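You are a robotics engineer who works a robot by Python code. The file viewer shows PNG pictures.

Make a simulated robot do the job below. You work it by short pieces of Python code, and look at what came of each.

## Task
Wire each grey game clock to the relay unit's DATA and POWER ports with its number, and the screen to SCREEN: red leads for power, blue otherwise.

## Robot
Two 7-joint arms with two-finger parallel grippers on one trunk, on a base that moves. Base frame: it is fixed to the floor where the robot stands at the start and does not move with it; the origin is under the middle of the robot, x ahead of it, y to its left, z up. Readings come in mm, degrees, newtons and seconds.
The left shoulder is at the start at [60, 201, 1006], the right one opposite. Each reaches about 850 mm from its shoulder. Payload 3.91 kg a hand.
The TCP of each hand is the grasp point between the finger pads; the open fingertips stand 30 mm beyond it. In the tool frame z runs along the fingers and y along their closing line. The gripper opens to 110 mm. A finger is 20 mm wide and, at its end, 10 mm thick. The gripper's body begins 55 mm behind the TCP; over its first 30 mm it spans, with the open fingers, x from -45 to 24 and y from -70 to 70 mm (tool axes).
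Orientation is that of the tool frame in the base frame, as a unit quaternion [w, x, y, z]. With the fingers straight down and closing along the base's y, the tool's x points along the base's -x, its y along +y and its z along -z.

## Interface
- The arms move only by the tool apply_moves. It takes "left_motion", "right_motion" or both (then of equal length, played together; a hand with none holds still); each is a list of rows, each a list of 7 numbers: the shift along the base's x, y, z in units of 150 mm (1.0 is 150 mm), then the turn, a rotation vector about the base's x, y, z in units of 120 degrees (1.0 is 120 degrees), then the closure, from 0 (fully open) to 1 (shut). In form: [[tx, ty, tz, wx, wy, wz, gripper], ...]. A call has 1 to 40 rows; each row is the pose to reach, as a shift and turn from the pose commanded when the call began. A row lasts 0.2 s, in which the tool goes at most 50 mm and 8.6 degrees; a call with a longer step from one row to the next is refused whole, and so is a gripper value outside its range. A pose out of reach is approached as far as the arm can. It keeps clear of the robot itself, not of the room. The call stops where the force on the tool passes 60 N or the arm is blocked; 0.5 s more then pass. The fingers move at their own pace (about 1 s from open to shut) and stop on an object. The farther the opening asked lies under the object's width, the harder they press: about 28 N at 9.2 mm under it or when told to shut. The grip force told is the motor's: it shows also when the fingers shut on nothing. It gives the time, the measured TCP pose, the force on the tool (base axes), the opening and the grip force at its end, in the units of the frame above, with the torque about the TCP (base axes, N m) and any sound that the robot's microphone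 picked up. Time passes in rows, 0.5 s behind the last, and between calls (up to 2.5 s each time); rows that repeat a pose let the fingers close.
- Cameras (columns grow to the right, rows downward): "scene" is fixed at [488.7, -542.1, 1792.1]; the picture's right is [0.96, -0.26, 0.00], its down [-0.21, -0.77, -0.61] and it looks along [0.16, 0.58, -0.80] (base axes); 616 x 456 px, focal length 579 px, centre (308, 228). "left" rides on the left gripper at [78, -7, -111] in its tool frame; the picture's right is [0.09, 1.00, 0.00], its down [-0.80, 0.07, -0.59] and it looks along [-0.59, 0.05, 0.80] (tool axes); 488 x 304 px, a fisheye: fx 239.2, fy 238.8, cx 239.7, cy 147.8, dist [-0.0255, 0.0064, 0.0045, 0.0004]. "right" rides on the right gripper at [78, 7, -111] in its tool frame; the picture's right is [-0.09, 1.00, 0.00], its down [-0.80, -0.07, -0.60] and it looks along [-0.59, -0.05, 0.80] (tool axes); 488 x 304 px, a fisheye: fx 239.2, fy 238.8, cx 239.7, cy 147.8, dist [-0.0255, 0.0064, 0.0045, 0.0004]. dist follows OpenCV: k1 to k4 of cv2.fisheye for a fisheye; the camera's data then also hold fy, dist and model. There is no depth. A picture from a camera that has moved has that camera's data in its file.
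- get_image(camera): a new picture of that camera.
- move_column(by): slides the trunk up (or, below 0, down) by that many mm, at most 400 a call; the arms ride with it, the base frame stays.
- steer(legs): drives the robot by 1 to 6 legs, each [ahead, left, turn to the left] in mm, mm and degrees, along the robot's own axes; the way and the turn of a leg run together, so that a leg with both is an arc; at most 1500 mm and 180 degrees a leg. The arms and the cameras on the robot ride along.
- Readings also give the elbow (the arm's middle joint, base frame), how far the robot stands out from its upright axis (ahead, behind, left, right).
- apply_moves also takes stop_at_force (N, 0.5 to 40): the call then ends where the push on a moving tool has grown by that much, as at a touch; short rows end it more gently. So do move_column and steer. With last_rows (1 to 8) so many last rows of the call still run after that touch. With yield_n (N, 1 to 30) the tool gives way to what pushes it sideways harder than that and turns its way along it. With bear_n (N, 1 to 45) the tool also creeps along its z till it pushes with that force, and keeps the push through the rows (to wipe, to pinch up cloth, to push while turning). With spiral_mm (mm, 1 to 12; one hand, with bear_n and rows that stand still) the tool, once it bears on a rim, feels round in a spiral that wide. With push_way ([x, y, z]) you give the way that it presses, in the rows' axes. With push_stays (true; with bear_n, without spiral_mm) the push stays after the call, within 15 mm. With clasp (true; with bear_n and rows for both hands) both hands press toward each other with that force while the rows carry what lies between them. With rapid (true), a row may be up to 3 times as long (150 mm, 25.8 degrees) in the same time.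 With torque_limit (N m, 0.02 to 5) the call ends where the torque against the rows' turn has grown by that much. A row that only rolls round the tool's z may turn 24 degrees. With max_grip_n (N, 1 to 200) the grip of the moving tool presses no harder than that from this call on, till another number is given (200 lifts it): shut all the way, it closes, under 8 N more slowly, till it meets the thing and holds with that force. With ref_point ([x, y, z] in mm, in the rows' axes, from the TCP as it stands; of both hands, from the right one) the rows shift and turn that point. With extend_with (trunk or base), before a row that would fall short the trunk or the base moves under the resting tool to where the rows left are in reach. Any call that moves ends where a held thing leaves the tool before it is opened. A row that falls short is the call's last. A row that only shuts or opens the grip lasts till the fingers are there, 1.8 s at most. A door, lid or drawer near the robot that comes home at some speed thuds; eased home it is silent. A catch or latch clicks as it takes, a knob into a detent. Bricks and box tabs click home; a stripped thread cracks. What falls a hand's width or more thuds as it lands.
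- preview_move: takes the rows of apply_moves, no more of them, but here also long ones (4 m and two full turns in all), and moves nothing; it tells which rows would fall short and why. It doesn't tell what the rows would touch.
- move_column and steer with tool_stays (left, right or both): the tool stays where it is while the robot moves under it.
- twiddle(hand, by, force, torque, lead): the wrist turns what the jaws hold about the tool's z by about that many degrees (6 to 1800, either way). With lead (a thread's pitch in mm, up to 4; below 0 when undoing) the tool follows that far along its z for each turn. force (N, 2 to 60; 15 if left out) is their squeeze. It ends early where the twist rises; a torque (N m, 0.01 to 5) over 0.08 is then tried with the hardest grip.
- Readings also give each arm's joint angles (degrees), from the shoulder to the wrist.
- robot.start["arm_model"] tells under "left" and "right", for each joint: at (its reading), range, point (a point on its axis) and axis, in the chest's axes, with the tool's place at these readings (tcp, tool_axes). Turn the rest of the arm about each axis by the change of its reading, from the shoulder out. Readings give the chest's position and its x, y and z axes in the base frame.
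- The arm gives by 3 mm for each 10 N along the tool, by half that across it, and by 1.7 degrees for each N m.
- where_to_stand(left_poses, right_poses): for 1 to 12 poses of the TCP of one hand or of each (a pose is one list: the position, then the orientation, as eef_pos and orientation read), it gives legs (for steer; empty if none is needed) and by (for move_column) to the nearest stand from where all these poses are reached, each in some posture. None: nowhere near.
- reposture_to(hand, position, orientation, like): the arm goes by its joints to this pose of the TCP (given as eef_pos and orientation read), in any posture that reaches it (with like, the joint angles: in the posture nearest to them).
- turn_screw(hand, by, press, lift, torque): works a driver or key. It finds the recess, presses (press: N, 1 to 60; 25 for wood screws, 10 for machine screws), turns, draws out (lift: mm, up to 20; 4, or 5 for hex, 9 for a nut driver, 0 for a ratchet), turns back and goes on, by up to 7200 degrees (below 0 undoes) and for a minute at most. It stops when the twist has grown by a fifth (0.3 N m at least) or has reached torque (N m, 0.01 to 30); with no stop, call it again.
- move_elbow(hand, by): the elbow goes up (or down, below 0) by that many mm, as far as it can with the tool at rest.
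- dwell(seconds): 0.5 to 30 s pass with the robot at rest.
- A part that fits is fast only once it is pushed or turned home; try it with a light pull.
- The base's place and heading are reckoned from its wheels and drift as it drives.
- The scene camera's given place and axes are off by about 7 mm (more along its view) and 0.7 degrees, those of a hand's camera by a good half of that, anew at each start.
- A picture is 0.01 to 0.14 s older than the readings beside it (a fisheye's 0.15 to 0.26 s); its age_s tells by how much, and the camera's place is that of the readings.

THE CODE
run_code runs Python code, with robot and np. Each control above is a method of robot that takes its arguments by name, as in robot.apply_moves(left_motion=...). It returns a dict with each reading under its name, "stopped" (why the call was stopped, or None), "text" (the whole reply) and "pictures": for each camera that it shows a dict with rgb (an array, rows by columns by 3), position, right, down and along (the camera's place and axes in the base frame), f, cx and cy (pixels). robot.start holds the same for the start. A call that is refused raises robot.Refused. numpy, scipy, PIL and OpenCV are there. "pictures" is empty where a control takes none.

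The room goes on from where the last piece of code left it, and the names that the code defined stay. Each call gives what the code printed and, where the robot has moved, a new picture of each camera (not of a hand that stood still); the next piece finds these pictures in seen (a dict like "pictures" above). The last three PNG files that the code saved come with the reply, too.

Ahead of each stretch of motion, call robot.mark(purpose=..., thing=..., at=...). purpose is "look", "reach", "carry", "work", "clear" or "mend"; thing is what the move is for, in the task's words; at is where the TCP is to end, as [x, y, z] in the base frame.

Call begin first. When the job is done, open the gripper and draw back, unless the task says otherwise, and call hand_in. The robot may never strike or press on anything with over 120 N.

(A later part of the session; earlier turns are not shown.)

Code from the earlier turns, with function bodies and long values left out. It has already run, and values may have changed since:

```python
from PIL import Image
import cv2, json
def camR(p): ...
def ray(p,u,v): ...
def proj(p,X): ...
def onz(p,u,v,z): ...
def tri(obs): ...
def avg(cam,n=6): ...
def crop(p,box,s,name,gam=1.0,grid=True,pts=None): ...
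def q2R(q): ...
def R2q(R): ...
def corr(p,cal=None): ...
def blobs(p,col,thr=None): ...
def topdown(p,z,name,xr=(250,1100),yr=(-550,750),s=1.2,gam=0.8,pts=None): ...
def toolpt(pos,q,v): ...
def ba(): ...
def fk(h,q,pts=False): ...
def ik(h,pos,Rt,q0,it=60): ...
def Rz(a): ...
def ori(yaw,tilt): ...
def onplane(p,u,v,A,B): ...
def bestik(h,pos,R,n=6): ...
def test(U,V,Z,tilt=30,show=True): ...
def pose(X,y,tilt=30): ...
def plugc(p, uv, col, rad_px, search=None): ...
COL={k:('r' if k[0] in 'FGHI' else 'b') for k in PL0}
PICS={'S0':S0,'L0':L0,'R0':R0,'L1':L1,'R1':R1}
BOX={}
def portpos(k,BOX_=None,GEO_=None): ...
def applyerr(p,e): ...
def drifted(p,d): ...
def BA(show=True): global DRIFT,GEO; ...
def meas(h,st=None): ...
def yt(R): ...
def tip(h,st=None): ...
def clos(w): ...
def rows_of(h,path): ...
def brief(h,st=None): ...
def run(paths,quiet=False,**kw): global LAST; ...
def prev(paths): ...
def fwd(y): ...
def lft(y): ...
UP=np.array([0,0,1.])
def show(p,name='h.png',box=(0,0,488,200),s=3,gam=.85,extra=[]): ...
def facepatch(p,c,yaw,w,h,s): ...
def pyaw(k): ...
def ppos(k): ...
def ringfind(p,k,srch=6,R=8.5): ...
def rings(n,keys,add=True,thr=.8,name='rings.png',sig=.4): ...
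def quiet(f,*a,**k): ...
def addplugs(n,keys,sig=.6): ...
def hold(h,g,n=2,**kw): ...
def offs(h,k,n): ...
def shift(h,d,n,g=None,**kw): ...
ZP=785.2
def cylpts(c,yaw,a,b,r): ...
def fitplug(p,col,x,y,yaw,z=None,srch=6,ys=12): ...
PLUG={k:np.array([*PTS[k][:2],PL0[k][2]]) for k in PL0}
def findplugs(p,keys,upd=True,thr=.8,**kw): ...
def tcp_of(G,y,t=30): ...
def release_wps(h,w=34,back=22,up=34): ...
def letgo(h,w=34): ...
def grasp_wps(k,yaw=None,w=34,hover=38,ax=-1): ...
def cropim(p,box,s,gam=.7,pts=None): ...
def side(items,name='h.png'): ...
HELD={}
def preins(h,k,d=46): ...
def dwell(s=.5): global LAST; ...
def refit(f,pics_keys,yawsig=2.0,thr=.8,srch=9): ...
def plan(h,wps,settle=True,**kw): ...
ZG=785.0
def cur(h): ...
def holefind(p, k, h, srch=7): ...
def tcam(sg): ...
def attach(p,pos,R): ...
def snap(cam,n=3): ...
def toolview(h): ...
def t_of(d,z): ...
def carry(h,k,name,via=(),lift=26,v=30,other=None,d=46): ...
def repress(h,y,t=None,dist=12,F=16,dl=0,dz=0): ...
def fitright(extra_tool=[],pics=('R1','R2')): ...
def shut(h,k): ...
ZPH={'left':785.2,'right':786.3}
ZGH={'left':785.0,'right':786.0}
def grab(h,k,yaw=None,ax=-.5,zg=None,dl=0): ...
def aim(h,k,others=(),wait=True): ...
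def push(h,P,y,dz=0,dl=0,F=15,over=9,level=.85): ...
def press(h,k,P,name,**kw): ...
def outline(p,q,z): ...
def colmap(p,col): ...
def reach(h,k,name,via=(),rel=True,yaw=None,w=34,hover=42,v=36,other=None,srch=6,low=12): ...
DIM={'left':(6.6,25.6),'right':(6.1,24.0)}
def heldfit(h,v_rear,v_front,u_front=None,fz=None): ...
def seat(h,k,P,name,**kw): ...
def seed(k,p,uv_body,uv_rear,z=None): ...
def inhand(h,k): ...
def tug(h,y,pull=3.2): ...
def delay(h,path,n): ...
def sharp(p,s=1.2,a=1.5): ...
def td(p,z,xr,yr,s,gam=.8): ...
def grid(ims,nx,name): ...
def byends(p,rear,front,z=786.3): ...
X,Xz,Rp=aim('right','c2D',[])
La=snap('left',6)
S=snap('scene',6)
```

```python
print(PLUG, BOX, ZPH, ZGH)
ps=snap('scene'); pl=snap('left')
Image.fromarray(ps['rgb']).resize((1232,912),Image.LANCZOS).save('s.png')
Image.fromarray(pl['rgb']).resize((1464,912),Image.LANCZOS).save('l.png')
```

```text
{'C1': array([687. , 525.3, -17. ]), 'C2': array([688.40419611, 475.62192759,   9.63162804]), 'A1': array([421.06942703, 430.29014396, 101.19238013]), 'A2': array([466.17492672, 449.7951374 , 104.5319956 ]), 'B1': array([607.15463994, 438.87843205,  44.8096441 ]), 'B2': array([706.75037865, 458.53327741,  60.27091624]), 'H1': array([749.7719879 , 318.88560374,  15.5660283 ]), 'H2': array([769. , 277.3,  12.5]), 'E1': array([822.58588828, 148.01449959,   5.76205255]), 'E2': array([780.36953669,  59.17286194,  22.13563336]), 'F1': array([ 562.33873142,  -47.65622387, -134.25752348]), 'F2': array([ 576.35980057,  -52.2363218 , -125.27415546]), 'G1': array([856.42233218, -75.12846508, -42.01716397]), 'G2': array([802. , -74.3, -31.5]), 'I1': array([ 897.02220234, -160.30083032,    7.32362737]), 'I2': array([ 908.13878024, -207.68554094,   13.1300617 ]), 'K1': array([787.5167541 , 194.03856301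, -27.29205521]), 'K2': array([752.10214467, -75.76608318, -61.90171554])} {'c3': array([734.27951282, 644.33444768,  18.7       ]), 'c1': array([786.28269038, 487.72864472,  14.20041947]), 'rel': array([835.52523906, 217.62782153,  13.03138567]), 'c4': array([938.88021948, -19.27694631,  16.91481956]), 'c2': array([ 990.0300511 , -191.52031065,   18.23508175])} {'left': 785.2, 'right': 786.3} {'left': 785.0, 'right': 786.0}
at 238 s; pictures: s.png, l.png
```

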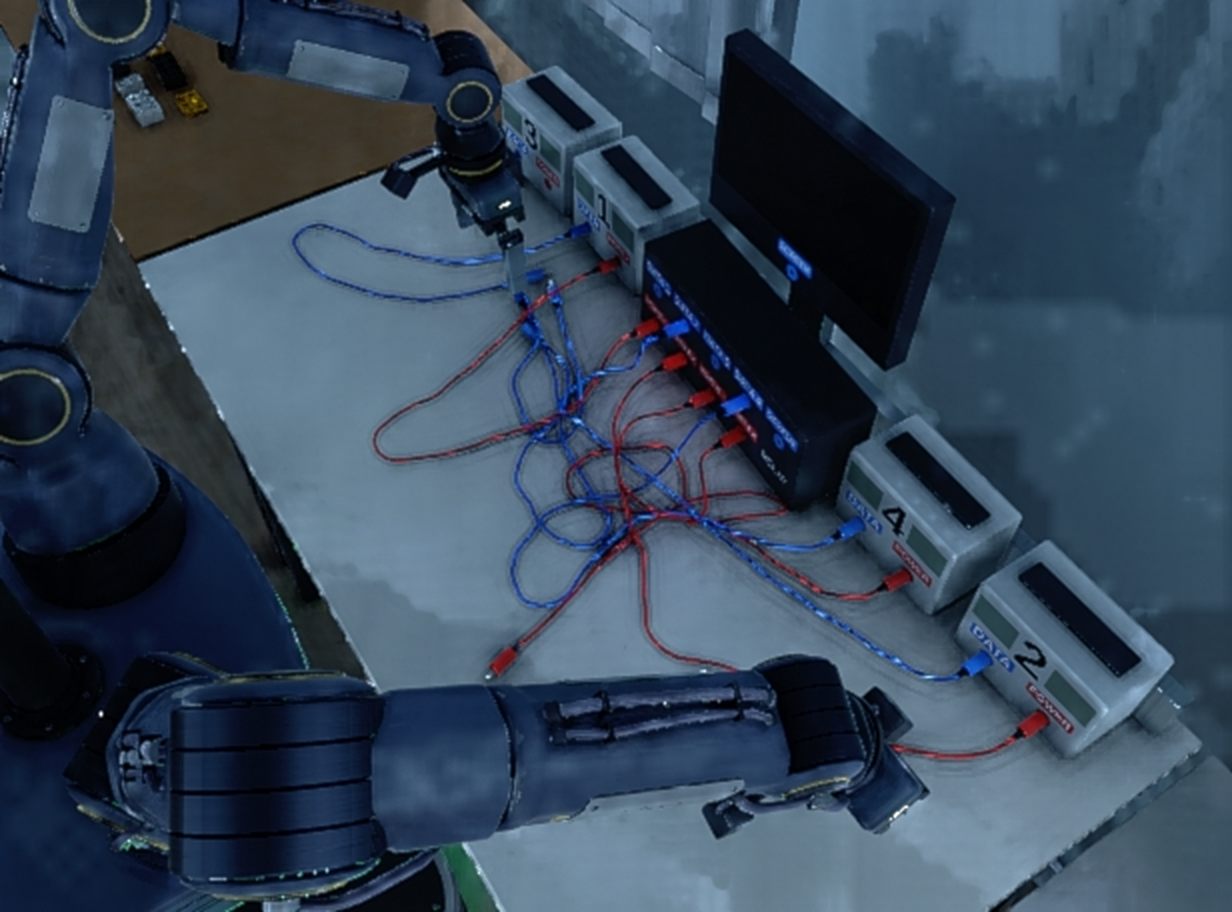

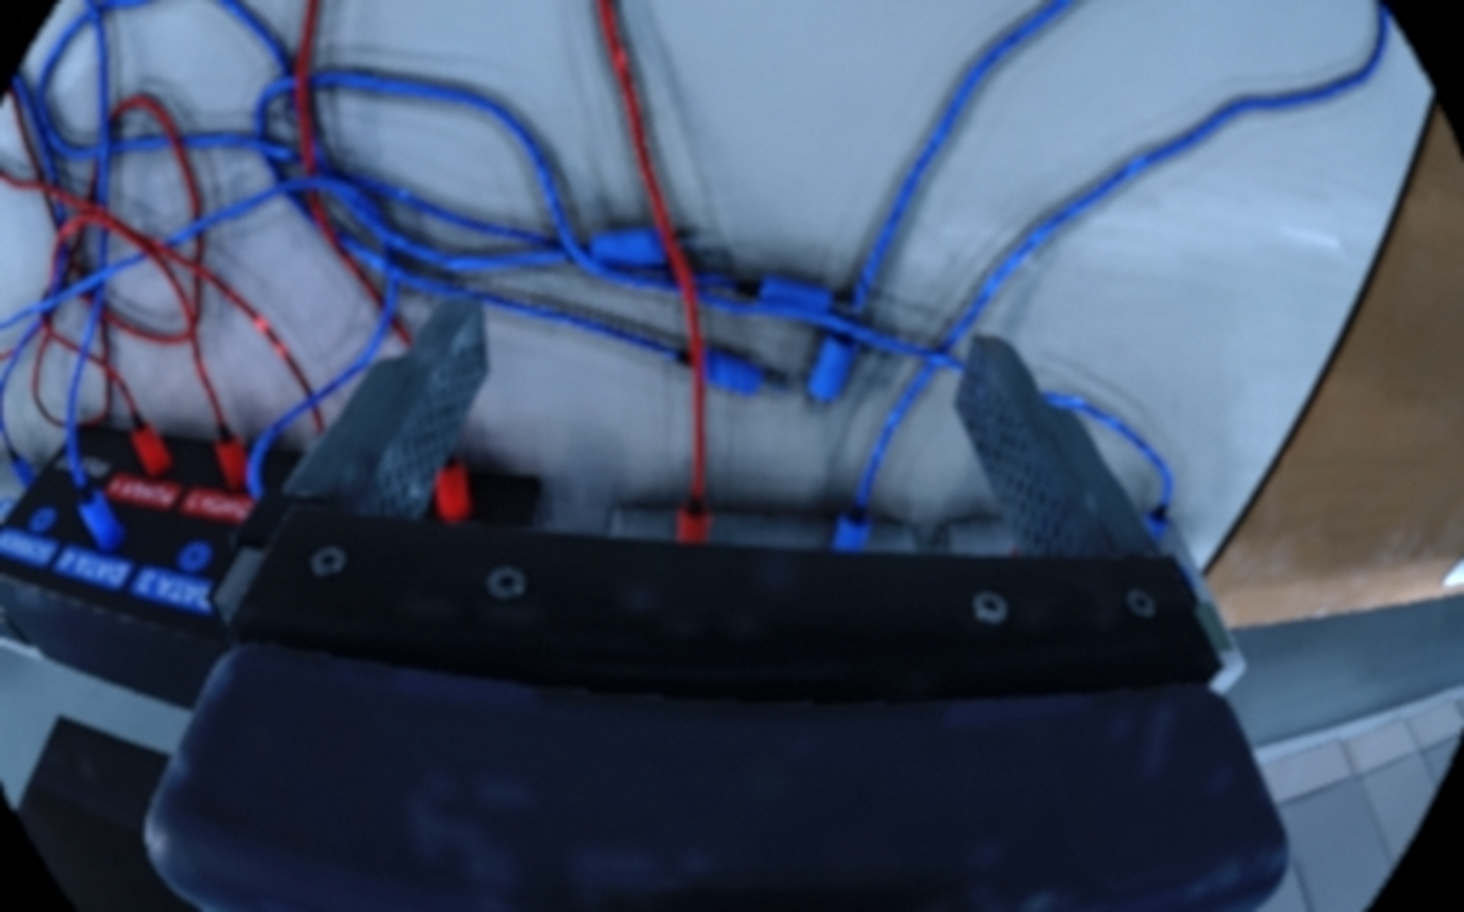

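```python
pl=snap('left',6); ps=snap('scene',6)
topdown(corr(pl),785,'tl.png',xr=(560,830),yr=(180,640),s=3.2)
crop(pl,(150,55,340,150),7,'lc.png',gam=.75)
crop(ps,(225,110,375,260),7,'sc.png',gam=.7)
print(DIM,ZP,ZG)
```

```text
{'left': (6.6, 25.6), 'right': (6.25, 24.8)} 785.2 785.0
at 238 s; pictures: tl.png, lc.png, sc.png
```

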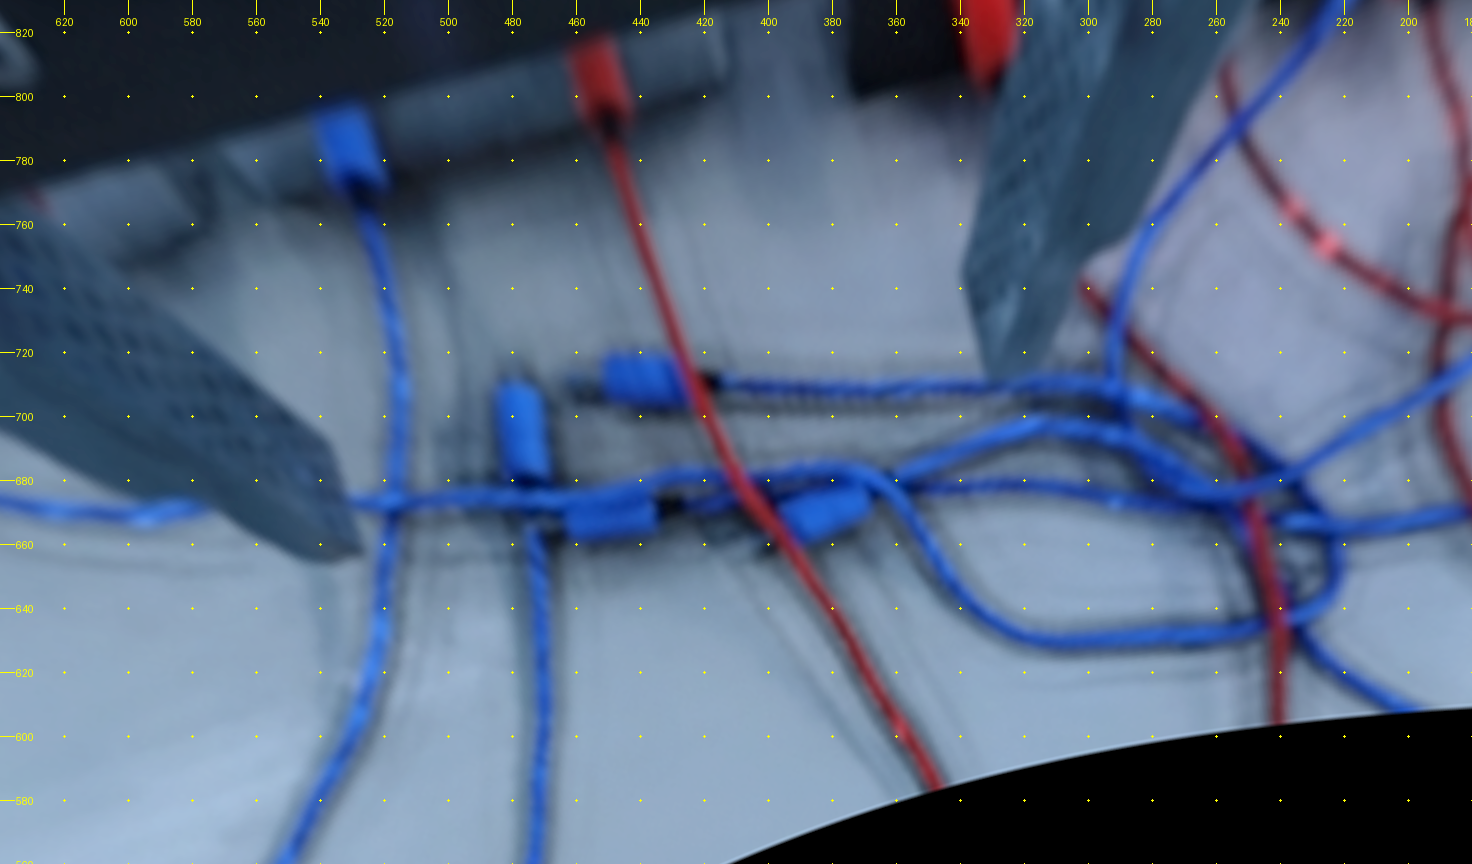

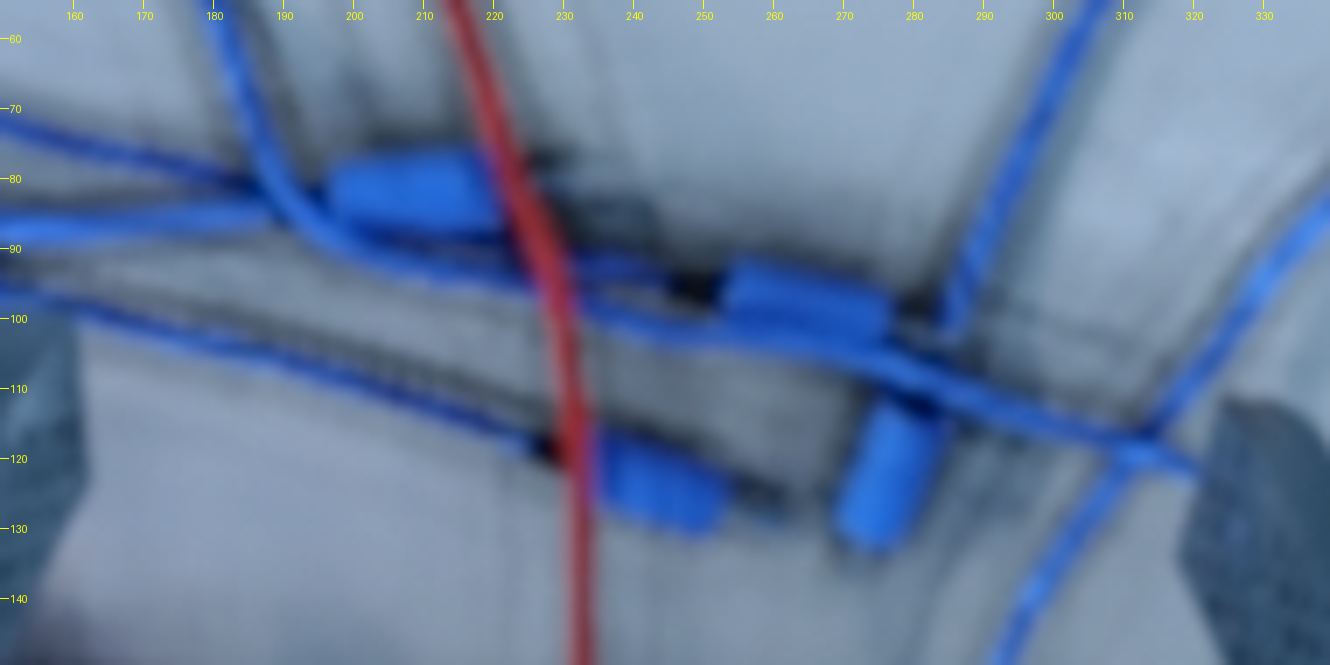

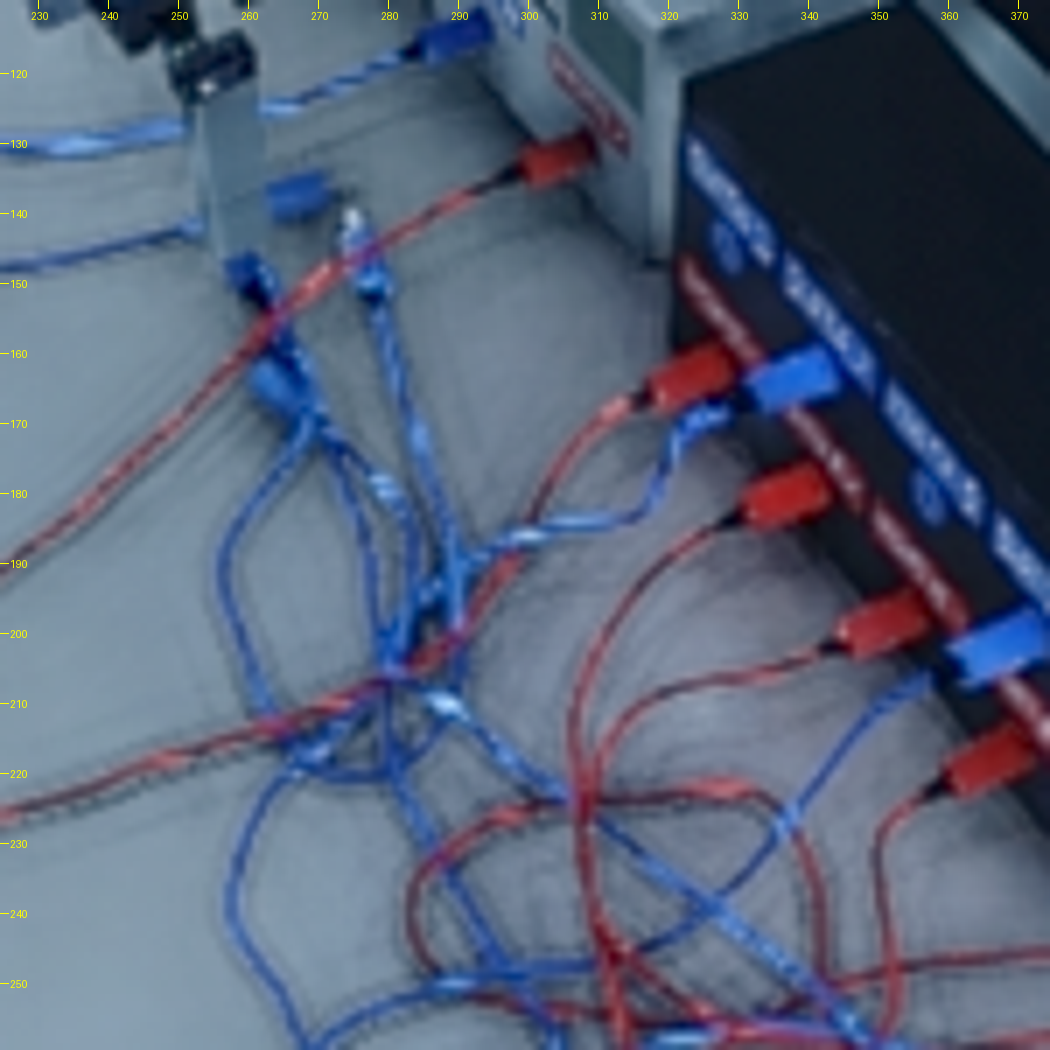

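```python
def cordz(pa,pb,col,uvs,zs=np.arange(776,880,1.)):
    m=cv2.GaussianBlur(colmap(pb,col).astype(np.float32),(0,0),.6); A=corr(pa); B=corr(pb)
    for uv in uvs:
        P=np.array([onz(A,*uv,z) for z in zs]); q=proj(B,P).astype(np.float32)
        r=cv2.remap(m,q[None,:,0],q[None,:,1],cv2.INTER_LINEAR)[0]
        pk=[i for i in range(1,len(zs)-1) if r[i]>=r[i-1] and r[i]>r[i+1] and r[i]>.5*r.max()]
        print(uv,[(P[i].round(0).tolist(),round(float(r[i]),1)) for i in pk])
print(COL)
cordz(pl,ps,COL['H1'],[(233,145),(232.3,125),(231,110),(229,98),(224,82),(219,68),(214,55)])
seed('B2',pl,(243,123),(226,118))
seed('C2',pl,(276,121),(282,106))
seed('A2',pl,(264.5,98),(248,95))
seed('A1',pl,(209,82),(192,84))
for k in ['D1','D2','D3','D4','SC','P1','c1P','c1D','c3P','c3D']: print(k,ppos(k).round(1))
pts=np.vstack([outline(pl,PLUG[k],785.2) for k in ['B2','C2','A2','A1']])
crop(pl,(180,65,300,145),10,'lc.png',gam=.75,pts=pts)
```

```text
{'C1': 'b', 'C2': 'b', 'A1': 'b', 'A2': 'b', 'B1': 'b', 'B2': 'b', 'H1': 'r', 'H2': 'r', 'E1': 'b', 'E2': 'b', 'F1': 'r', 'F2': 'r', 'G1': 'r', 'G2': 'r', 'I1': 'r', 'I2': 'r', 'K1': 'b', 'K2': 'b'}
(233, 145) [([731.0, 432.0, 806.0], 0.1)]
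(232.3, 125) [([705.0, 422.0, 804.0], 0.1)]
(231, 110) [([688.0, 415.0, 801.0], 0.2)]
(229, 98) [([675.0, 408.0, 800.0], 0.1)]
(224, 82) [([660.0, 397.0, 795.0], 0.2)]
(219, 68) [([647.0, 387.0, 794.0], 0.1)]
(214, 55) [([635.0, 378.0, 793.0], 0.0)]
B2 [710.9 439.3  90. ] score 0.81 change [ 0.8  1.7 -0.3] 
C2 [687.1 476.1   4.4] score 0.70 change [-5.9  1.1 -1.6] 
A2 [670.3 448.6 111.5] score 0.77 change [ 2.1 -0.1 12.5] 
A1 [672.5 380.3 115.3] score 0.66 change [ 2.3 -2.  -0. ] 
D1 [807.9 337.1 863.5]
D2 [821.7 277.3 863.5]
D3 [835.5 217.6 863.5]
D4 [849.3 157.9 863.5]
SC [863.2  98.2 863.5]
P1 [807.9 337.1 809.1]
c1P [795.2 452.6 808.7]
c1D [777.4 522.8 808.7]
c3P [745.9 610.  808.7]
c3D [722.7 678.6 808.7]
at 238 s; pictures: lc.png
```

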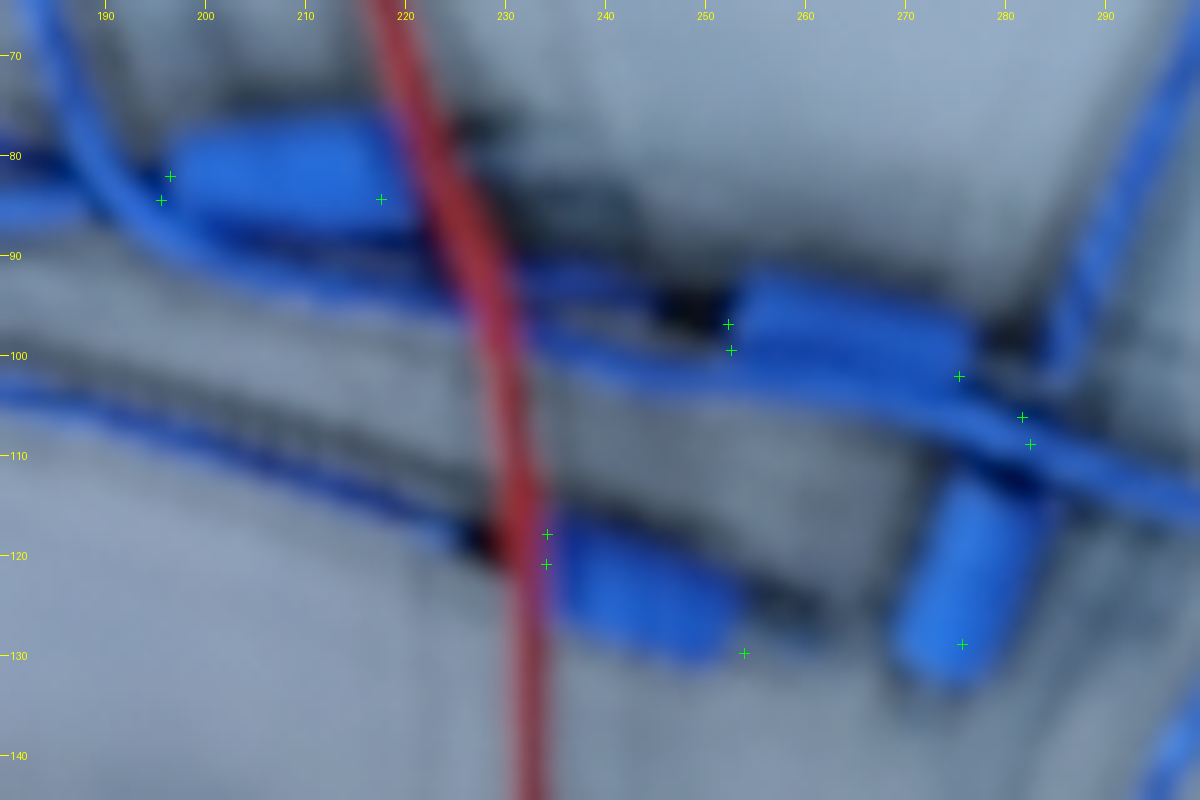

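```python
h='left'; PLUG['B2']=np.array([711.,438.3,90.])
W=[(np.array([690,385,850.]),72,24,clos(40)),(np.array([710,390,815.]),89,30,clos(27)),(np.array([711,402,794.]),90,30,None)]
pa=plan(h,W,v=32,settle=False); print(len(pa))
r=prev({h:pa+[(tcp_of(np.array([711,437,785.]),90),ori(90,30),1.,90)]})
if 'short' not in r['text'] or 'no row' in r['text'].lower():
    robot.mark(purpose='reach',thing='blue lead of clock 3 (free plug)',at=tcp_of(np.array([711,438,785.]),90))
    run({h:pa}); dwell()
    p=snap(h); findplugs(p,['B2'],thr=.6,z=ZPH[h]); side([(p,(175,75,305,175),7,outline(p,PLUG['B2'],ZPH[h]))])
```

```text
13
every row is in reach
left t 241.9 tip [711.6 402.4 794.3] yaw 90.0 tilt 30.2 roll -0.2 F [0.1, 0.0, 0.3] w 26.9 gf 0.2 q [-26, 65, -27, 70, -32, 55, 105] chest z 1006.0 | stop: None
    ["left joints allow a turn about the tool's z of: [290.0, -110.0]"]
B2 [710.5 436.1  86.8] score 0.70 change [-0.5 -2.2 -3.2]
at 242 s; pictures: scene, left, h.png
```

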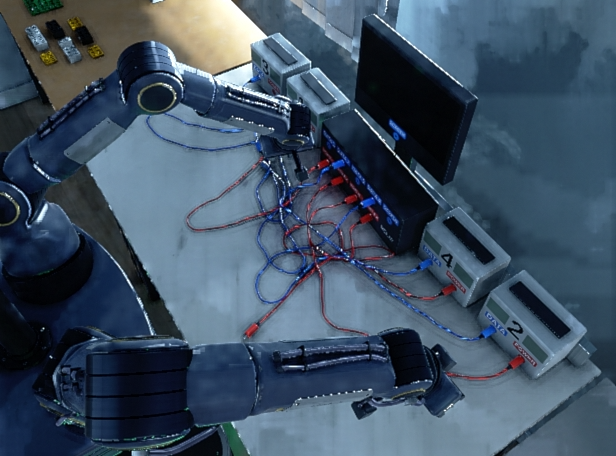

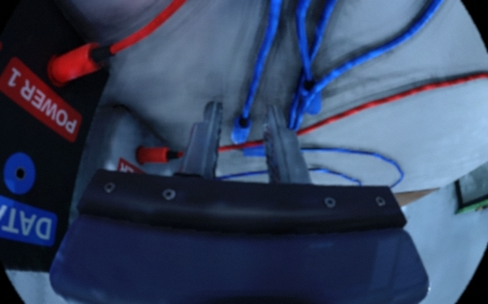

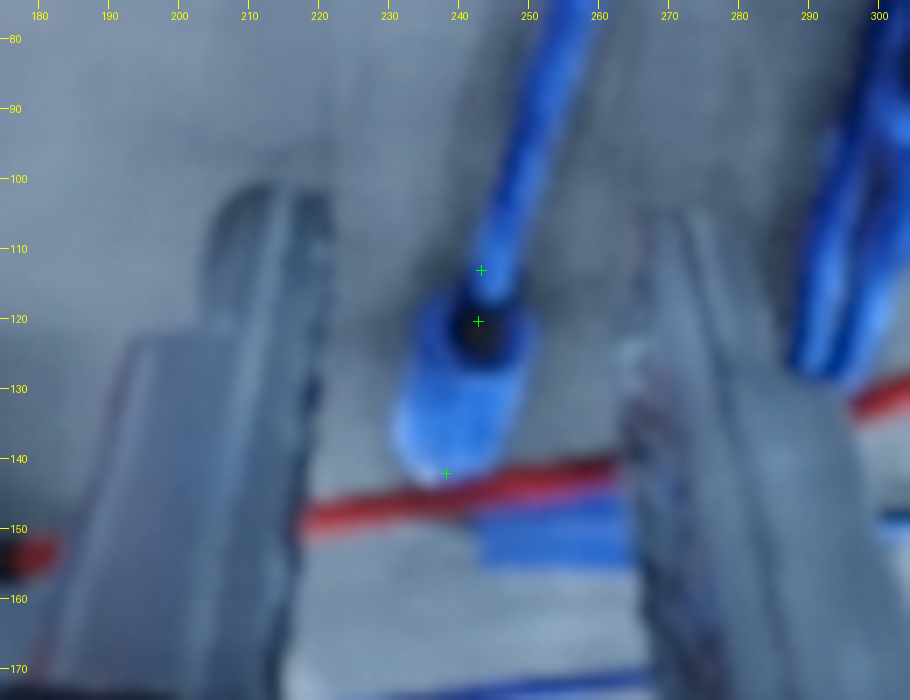

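```python
PLUG['B2']=np.array([710.6,437.,88.])
G=np.array([710.6,436.5,785.])
pa=plan(h,[(np.array([710.6,424,787.5]),88.5,30,None),(G,88,30,None)],v=12,w=4,settle=False); pa.append(pa[-1]); pa.append((pa[-1][0],pa[-1][1],1.0,pa[-1][3]))
run({h:pa}); p=inhand(h,'B2'); side([(p,(185,65,295,165),7)])
```

```text
left t 245.2 tip [711.1 436.7 785.2] yaw 87.8 tilt 30.3 roll 0.1 F [-0.9, -1.2, 2.1] w 11.9 gf 27.5 q [-22, 64, -28, 70, -33, 51, 101] chest z 1006.0 | stop: None
    ["left joints allow a turn about the tool's z of: [290.0, -120.0]"]
held B2 ax -1.8 lat 0.3 dz 0.1 dyaw 0.7 score 0.82
at 245 s; pictures: scene, left, h.png
```

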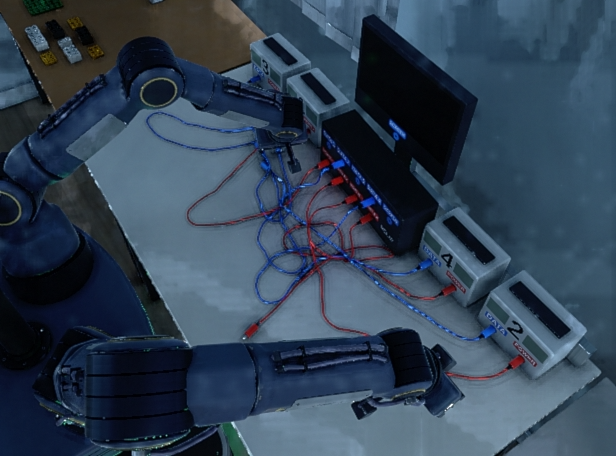

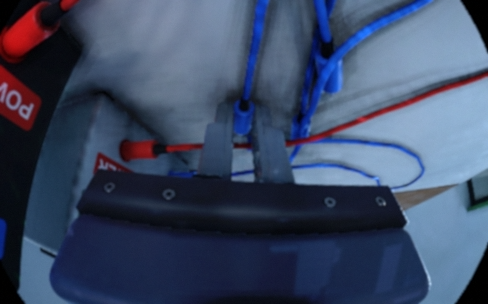

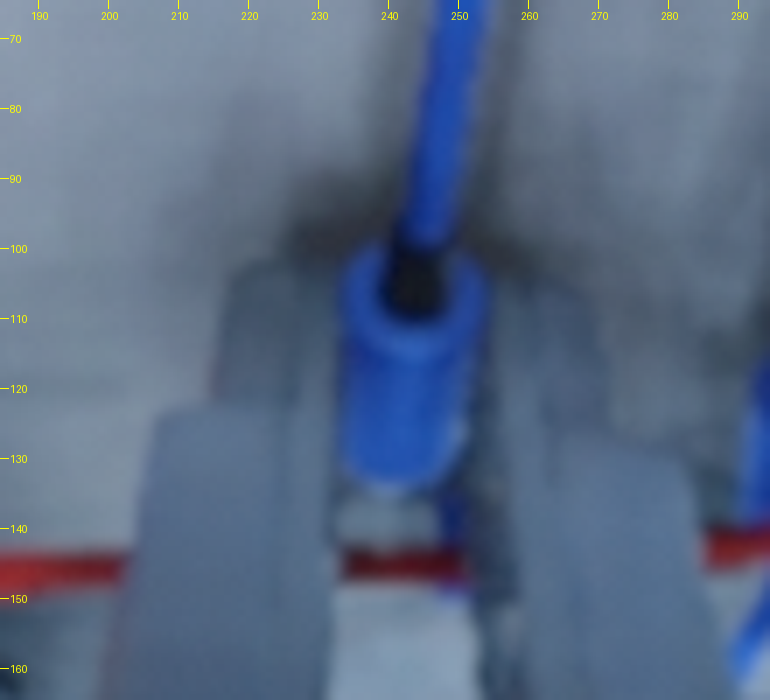

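```python
G,y=preins(h,'D3')
robot.mark(purpose='carry',thing='blue lead of clock 3 to DATA 3',at=tcp_of(G+fwd(y)*33,y))
W=[(np.array([710,398,793.]),87,30,None),(np.array([708,352,828.]),66,30,None),(np.array([730,268,876.]),32,30,None),(G-fwd(y)*18+UP*3,y+2,30,None),(G,y,30,None)]
pa=plan(h,W,v=30,settle=False); prev({h:pa})
run({h:pa})
X,Xz,p=aim(h,'D3',['D1','SC'])
```

```text
every row is in reach
left t 248.5 tip [792.1 207.8 861.6] yaw 13.1 tilt 30.2 roll -0.1 F [0.2, 0.9, 0.5] w 11.9 gf 27.8 q [-27, 54, -4, 78, -46, 34, 52] chest z 1007.7 | stop: None
    ["left joints allow a turn about the tool's z of: [230.0, -190.0]"]
D1 [366.5 154.4] score 0.95 left,up (np.float64(2.2), np.float64(-0.3)) 
SC [105.5 136.5] score 0.96 left,up (np.float64(1.7), np.float64(-0.3)) 
hole D3 [238.6 145.3] score 0.94 left 1.5 up -0.3 | at port height: fwd -0.8 left 1.5
plug line [[244.4, 96.3], [240.5, 133.6], [237.9, 143.8]] F [-0.9, -0.4, -1.1]
at 249 s; pictures: scene, left, h.png
```

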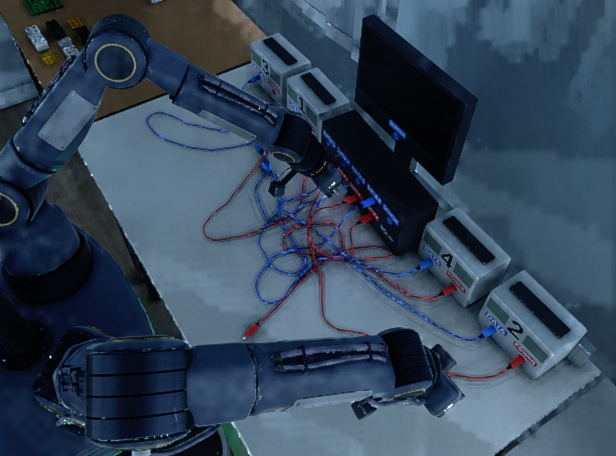

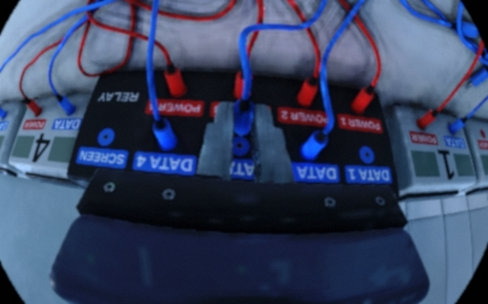

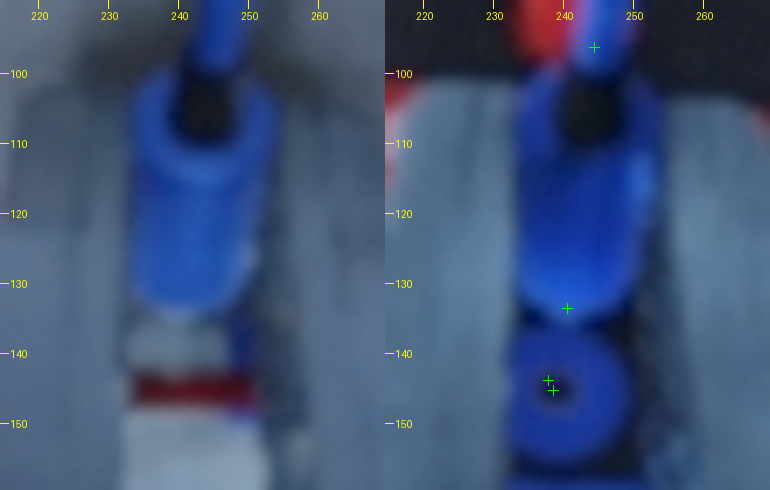

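```python
heldfit(h,98.5,134.9,240.5)
seat(h,'D3',(X+Xz)/2,'blue lead of clock 3 into DATA 3',over=10,level=.6)
```

```text
front 13.1 ahead, 0.5 up, pitch 1.2, lat 0.1
to go 30.5, lat 0.5, up 1.0, tilt 29.3
left t 252.0 tip [821.7 215.4 863.1] yaw 12.9 tilt 28.3 roll 0.1 F [-7.1, -1.2, -0.6] w 11.9 gf 27.6 q [-23, 59, 0, 68, -42, 41, 44] chest z 1007.7 | stop: stopped in row 11 (left hand): the force on the tool changed by as much as was asked; the commanded pose now lies on the row's line, as far along as the tool got
    ["left joints allow a turn about the tool's z of: [230.0, -180.0]", 'heard: snap', "stopped in row 11 (left hand): the force on the tool changed by as much as was asked; the commanded pose now lies on the row's line, as far along as the tool got"]
barrel to face 0.6 lat 0.4 up 0.1 torque [0.0, 0.19, 0.01]
tug: went -0.2, pull 7.5 N []
OK
at 253 s; pictures: scene, left, h.png
```

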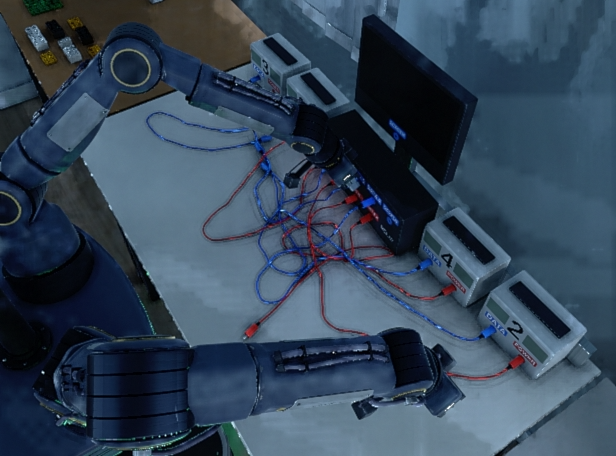

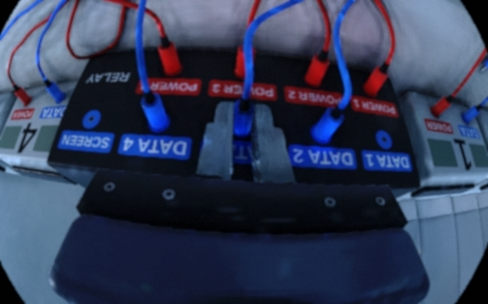

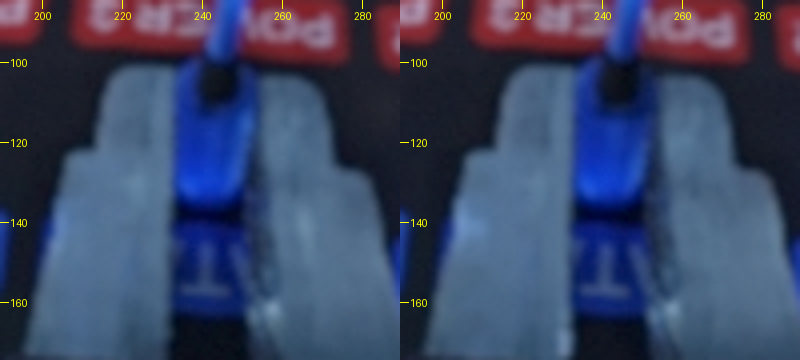

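```python
ps=snap('scene',8); pl=snap('left',6)
crop(ps,(215,105,375,315),5,'sc.png',gam=.7)
Image.fromarray(sharp(pl)['rgb'] if isinstance(sharp(pl),dict) else pl['rgb']).resize((1464,912),Image.LANCZOS).save('l.png')
print(list(PICS.keys()))
```

```text
['S0', 'L0', 'R0', 'L1', 'R1', 'L2', 'L3', 'L4', 'L5', 'L6', 'L7', 'L8', 'L10', 'La', 'Lg', 'tmp', 'L11', 'R2']
at 253 s; pictures: sc.png, l.png
```

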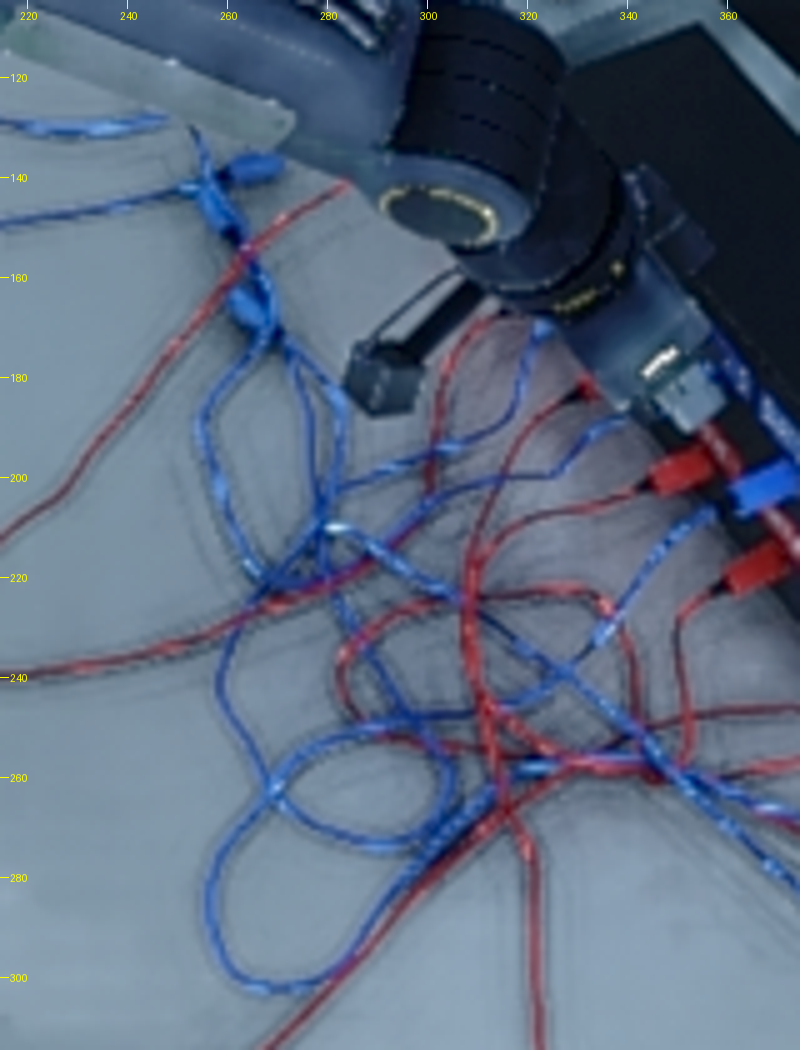

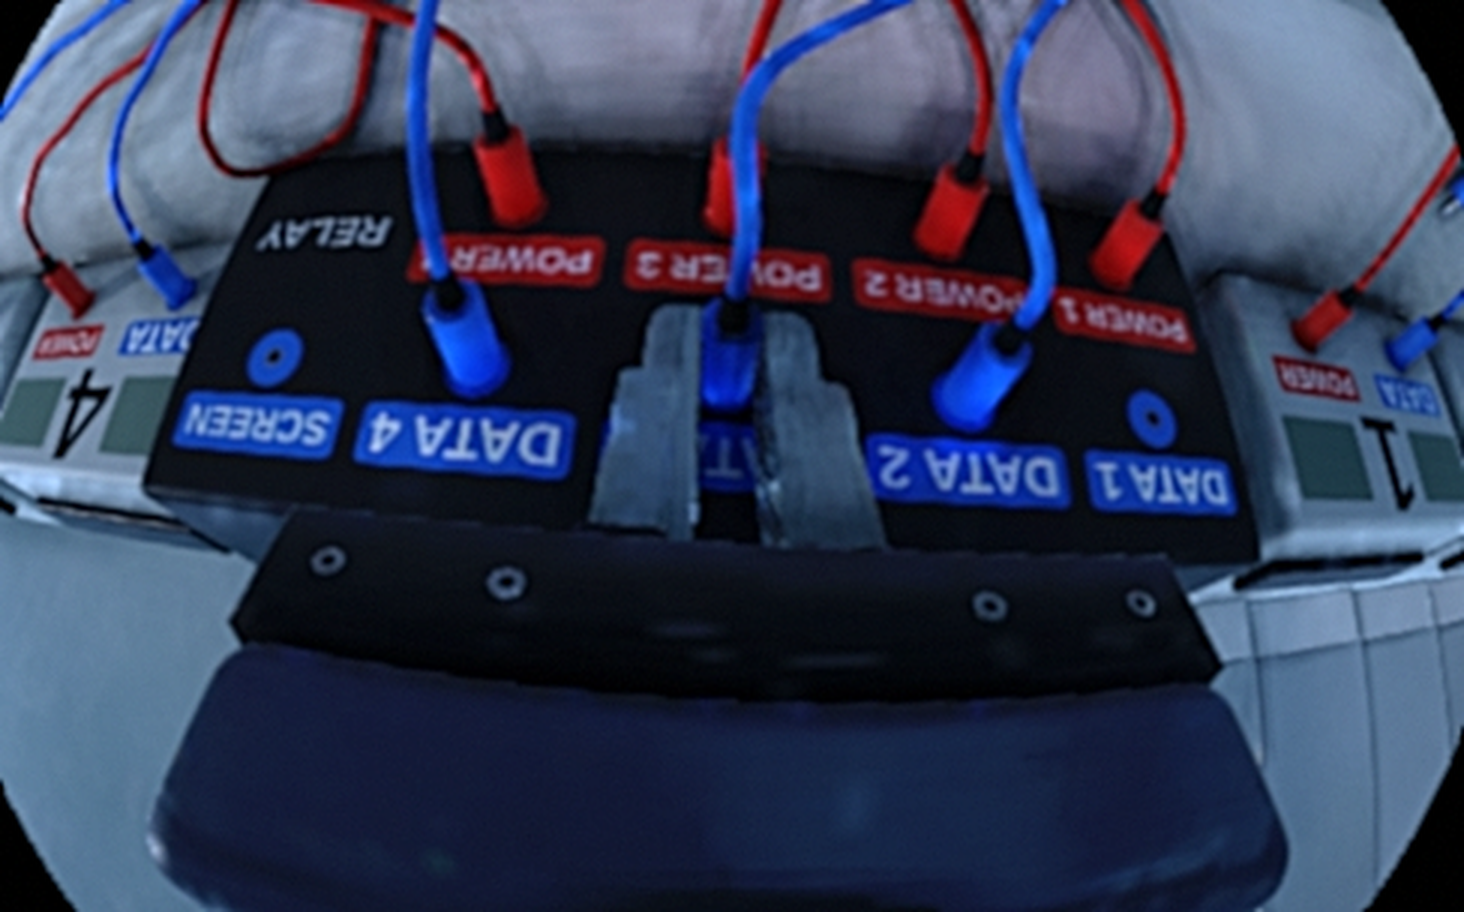

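```python
crop(ps,(235,115,295,185),14,'sc.png',gam=.7)
S=corr(ps)
for uv in [(253,130),(255,135),(257,140),(259.5,145),(263,151),(267,160),(269,167),(266,174),(261,179)]:
    print(uv,[onz(S,*uv,z).round(0).tolist() for z in (785,795,805)])
for k,uv in [('A2',(257.5,146.5)),('A1',(264,166)),('C2',(265.5,138))]: print(k,onz(S,*uv,785.2).round(1))
pb=HELD['left']['pic']; topdown(corr(pb),790,'tl.png',xr=(600,780),yr=(300,680),s=4)
```

```text
(253, 130) [[668.0, 510.0, 785.0], [666.0, 500.0, 795.0], [665.0, 489.0, 805.0]]
(255, 135) [[669.0, 492.0, 785.0], [667.0, 481.0, 795.0], [666.0, 471.0, 805.0]]
(257, 140) [[670.0, 473.0, 785.0], [668.0, 463.0, 795.0], [666.0, 453.0, 805.0]]
(259.5, 145) [[672.0, 455.0, 785.0], [670.0, 445.0, 795.0], [668.0, 435.0, 805.0]]
(263, 151) [[675.0, 433.0, 785.0], [674.0, 423.0, 795.0], [672.0, 413.0, 805.0]]
(267, 160) [[678.0, 401.0, 785.0], [676.0, 392.0, 795.0], [674.0, 382.0, 805.0]]
(269, 167) [[677.0, 378.0, 785.0], [675.0, 369.0, 795.0], [673.0, 360.0, 805.0]]
(266, 174) [[665.0, 358.0, 785.0], [663.0, 349.0, 795.0], [662.0, 340.0, 805.0]]
(261, 179) [[650.0, 346.0, 785.0], [649.0, 337.0, 795.0], [647.0, 328.0, 805.0]]
A2 [666.  451.  785.2]
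A1 [666.3 384.  785.2]
C2 [691.7 474.5 785.2]
at 253 s; pictures: sc.png, tl.png
```

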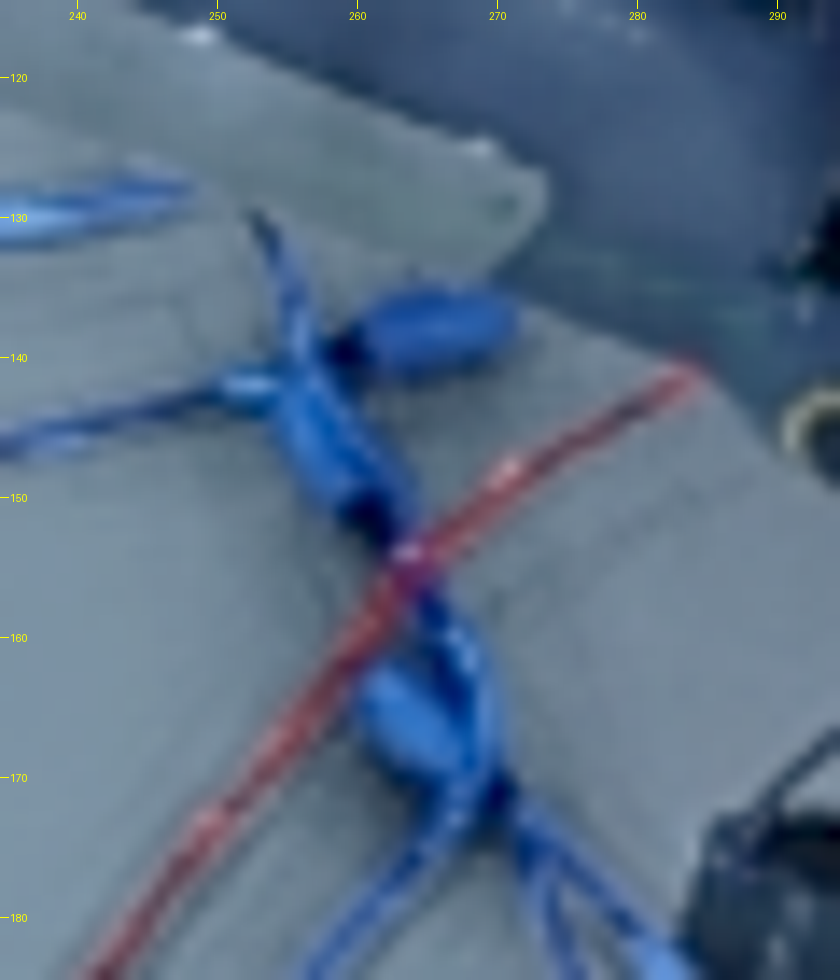

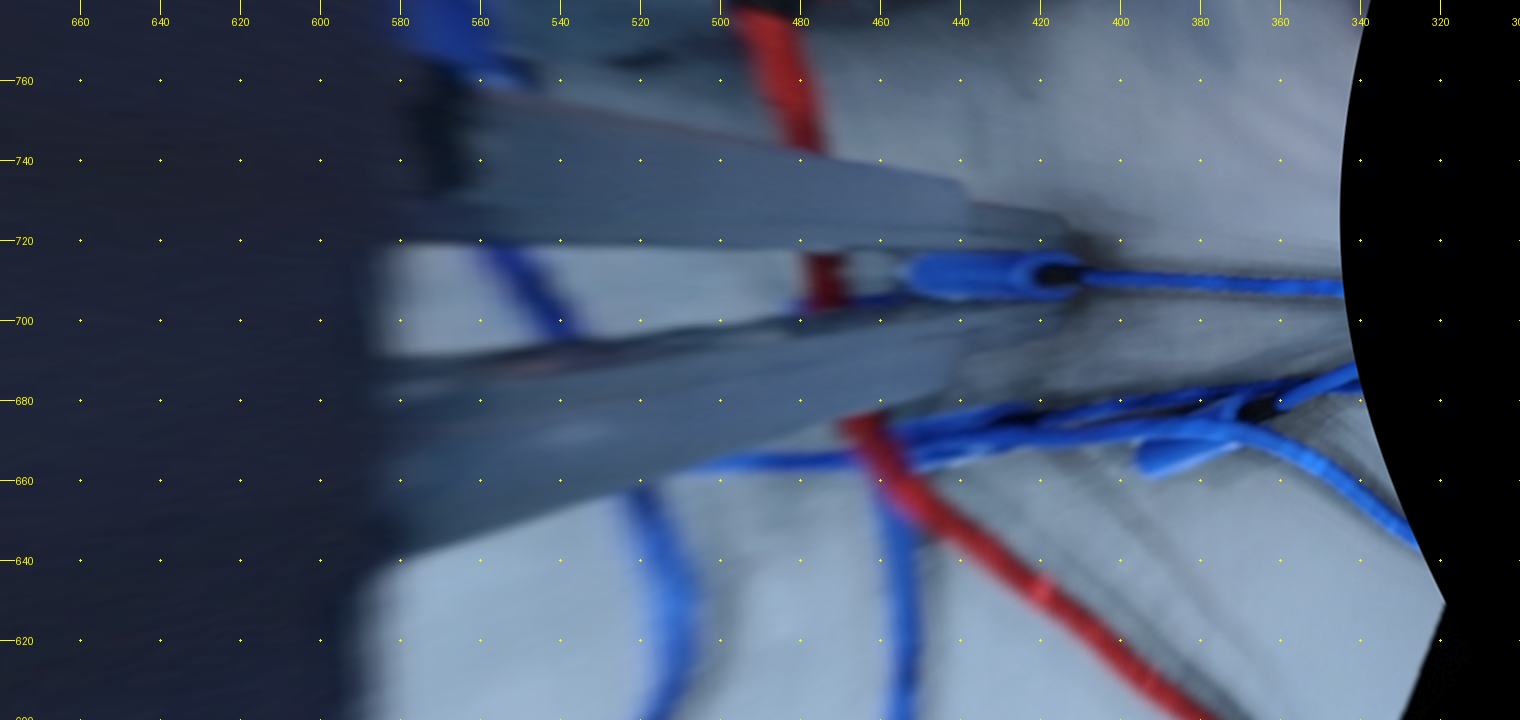

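```python
letgo(h)
G=np.array([667,498,793.])
W=release_wps(h,back=28,up=40)+[(np.array([720,340,900.]),45,30,None),(G+[3,-32,48],86,30,clos(26)),(G+[0,-6,14],90,30,None)]
robot.mark(purpose='reach',thing='blue cord lying on the plugs of the screen lead',at=tcp_of(G,90))
pa=plan(h,W,v=36,settle=False); prev({h:pa}); run({h:pa}); dwell()
p=snap(h); PICS['Lx']=p; pc=corr(p)
side([(p,(175,55,305,175),7,proj(pc,[[667,498,797],[668,470,796],[667,520,798]]))])
```

```text
every row is in reach
left t 257.6 tip [662.  491.3 807.5] yaw 90.2 tilt 30.2 roll -0.1 F [0.1, 0.8, 0.1] w 25.6 gf 0.1 q [-19, 56, -30, 80, -35, 46, 100] chest z 1006.3 | stop: None
    ["left joints allow a turn about the tool's z of: [290.0, -130.0]"]
at 258 s; pictures: scene, left, h.png
```

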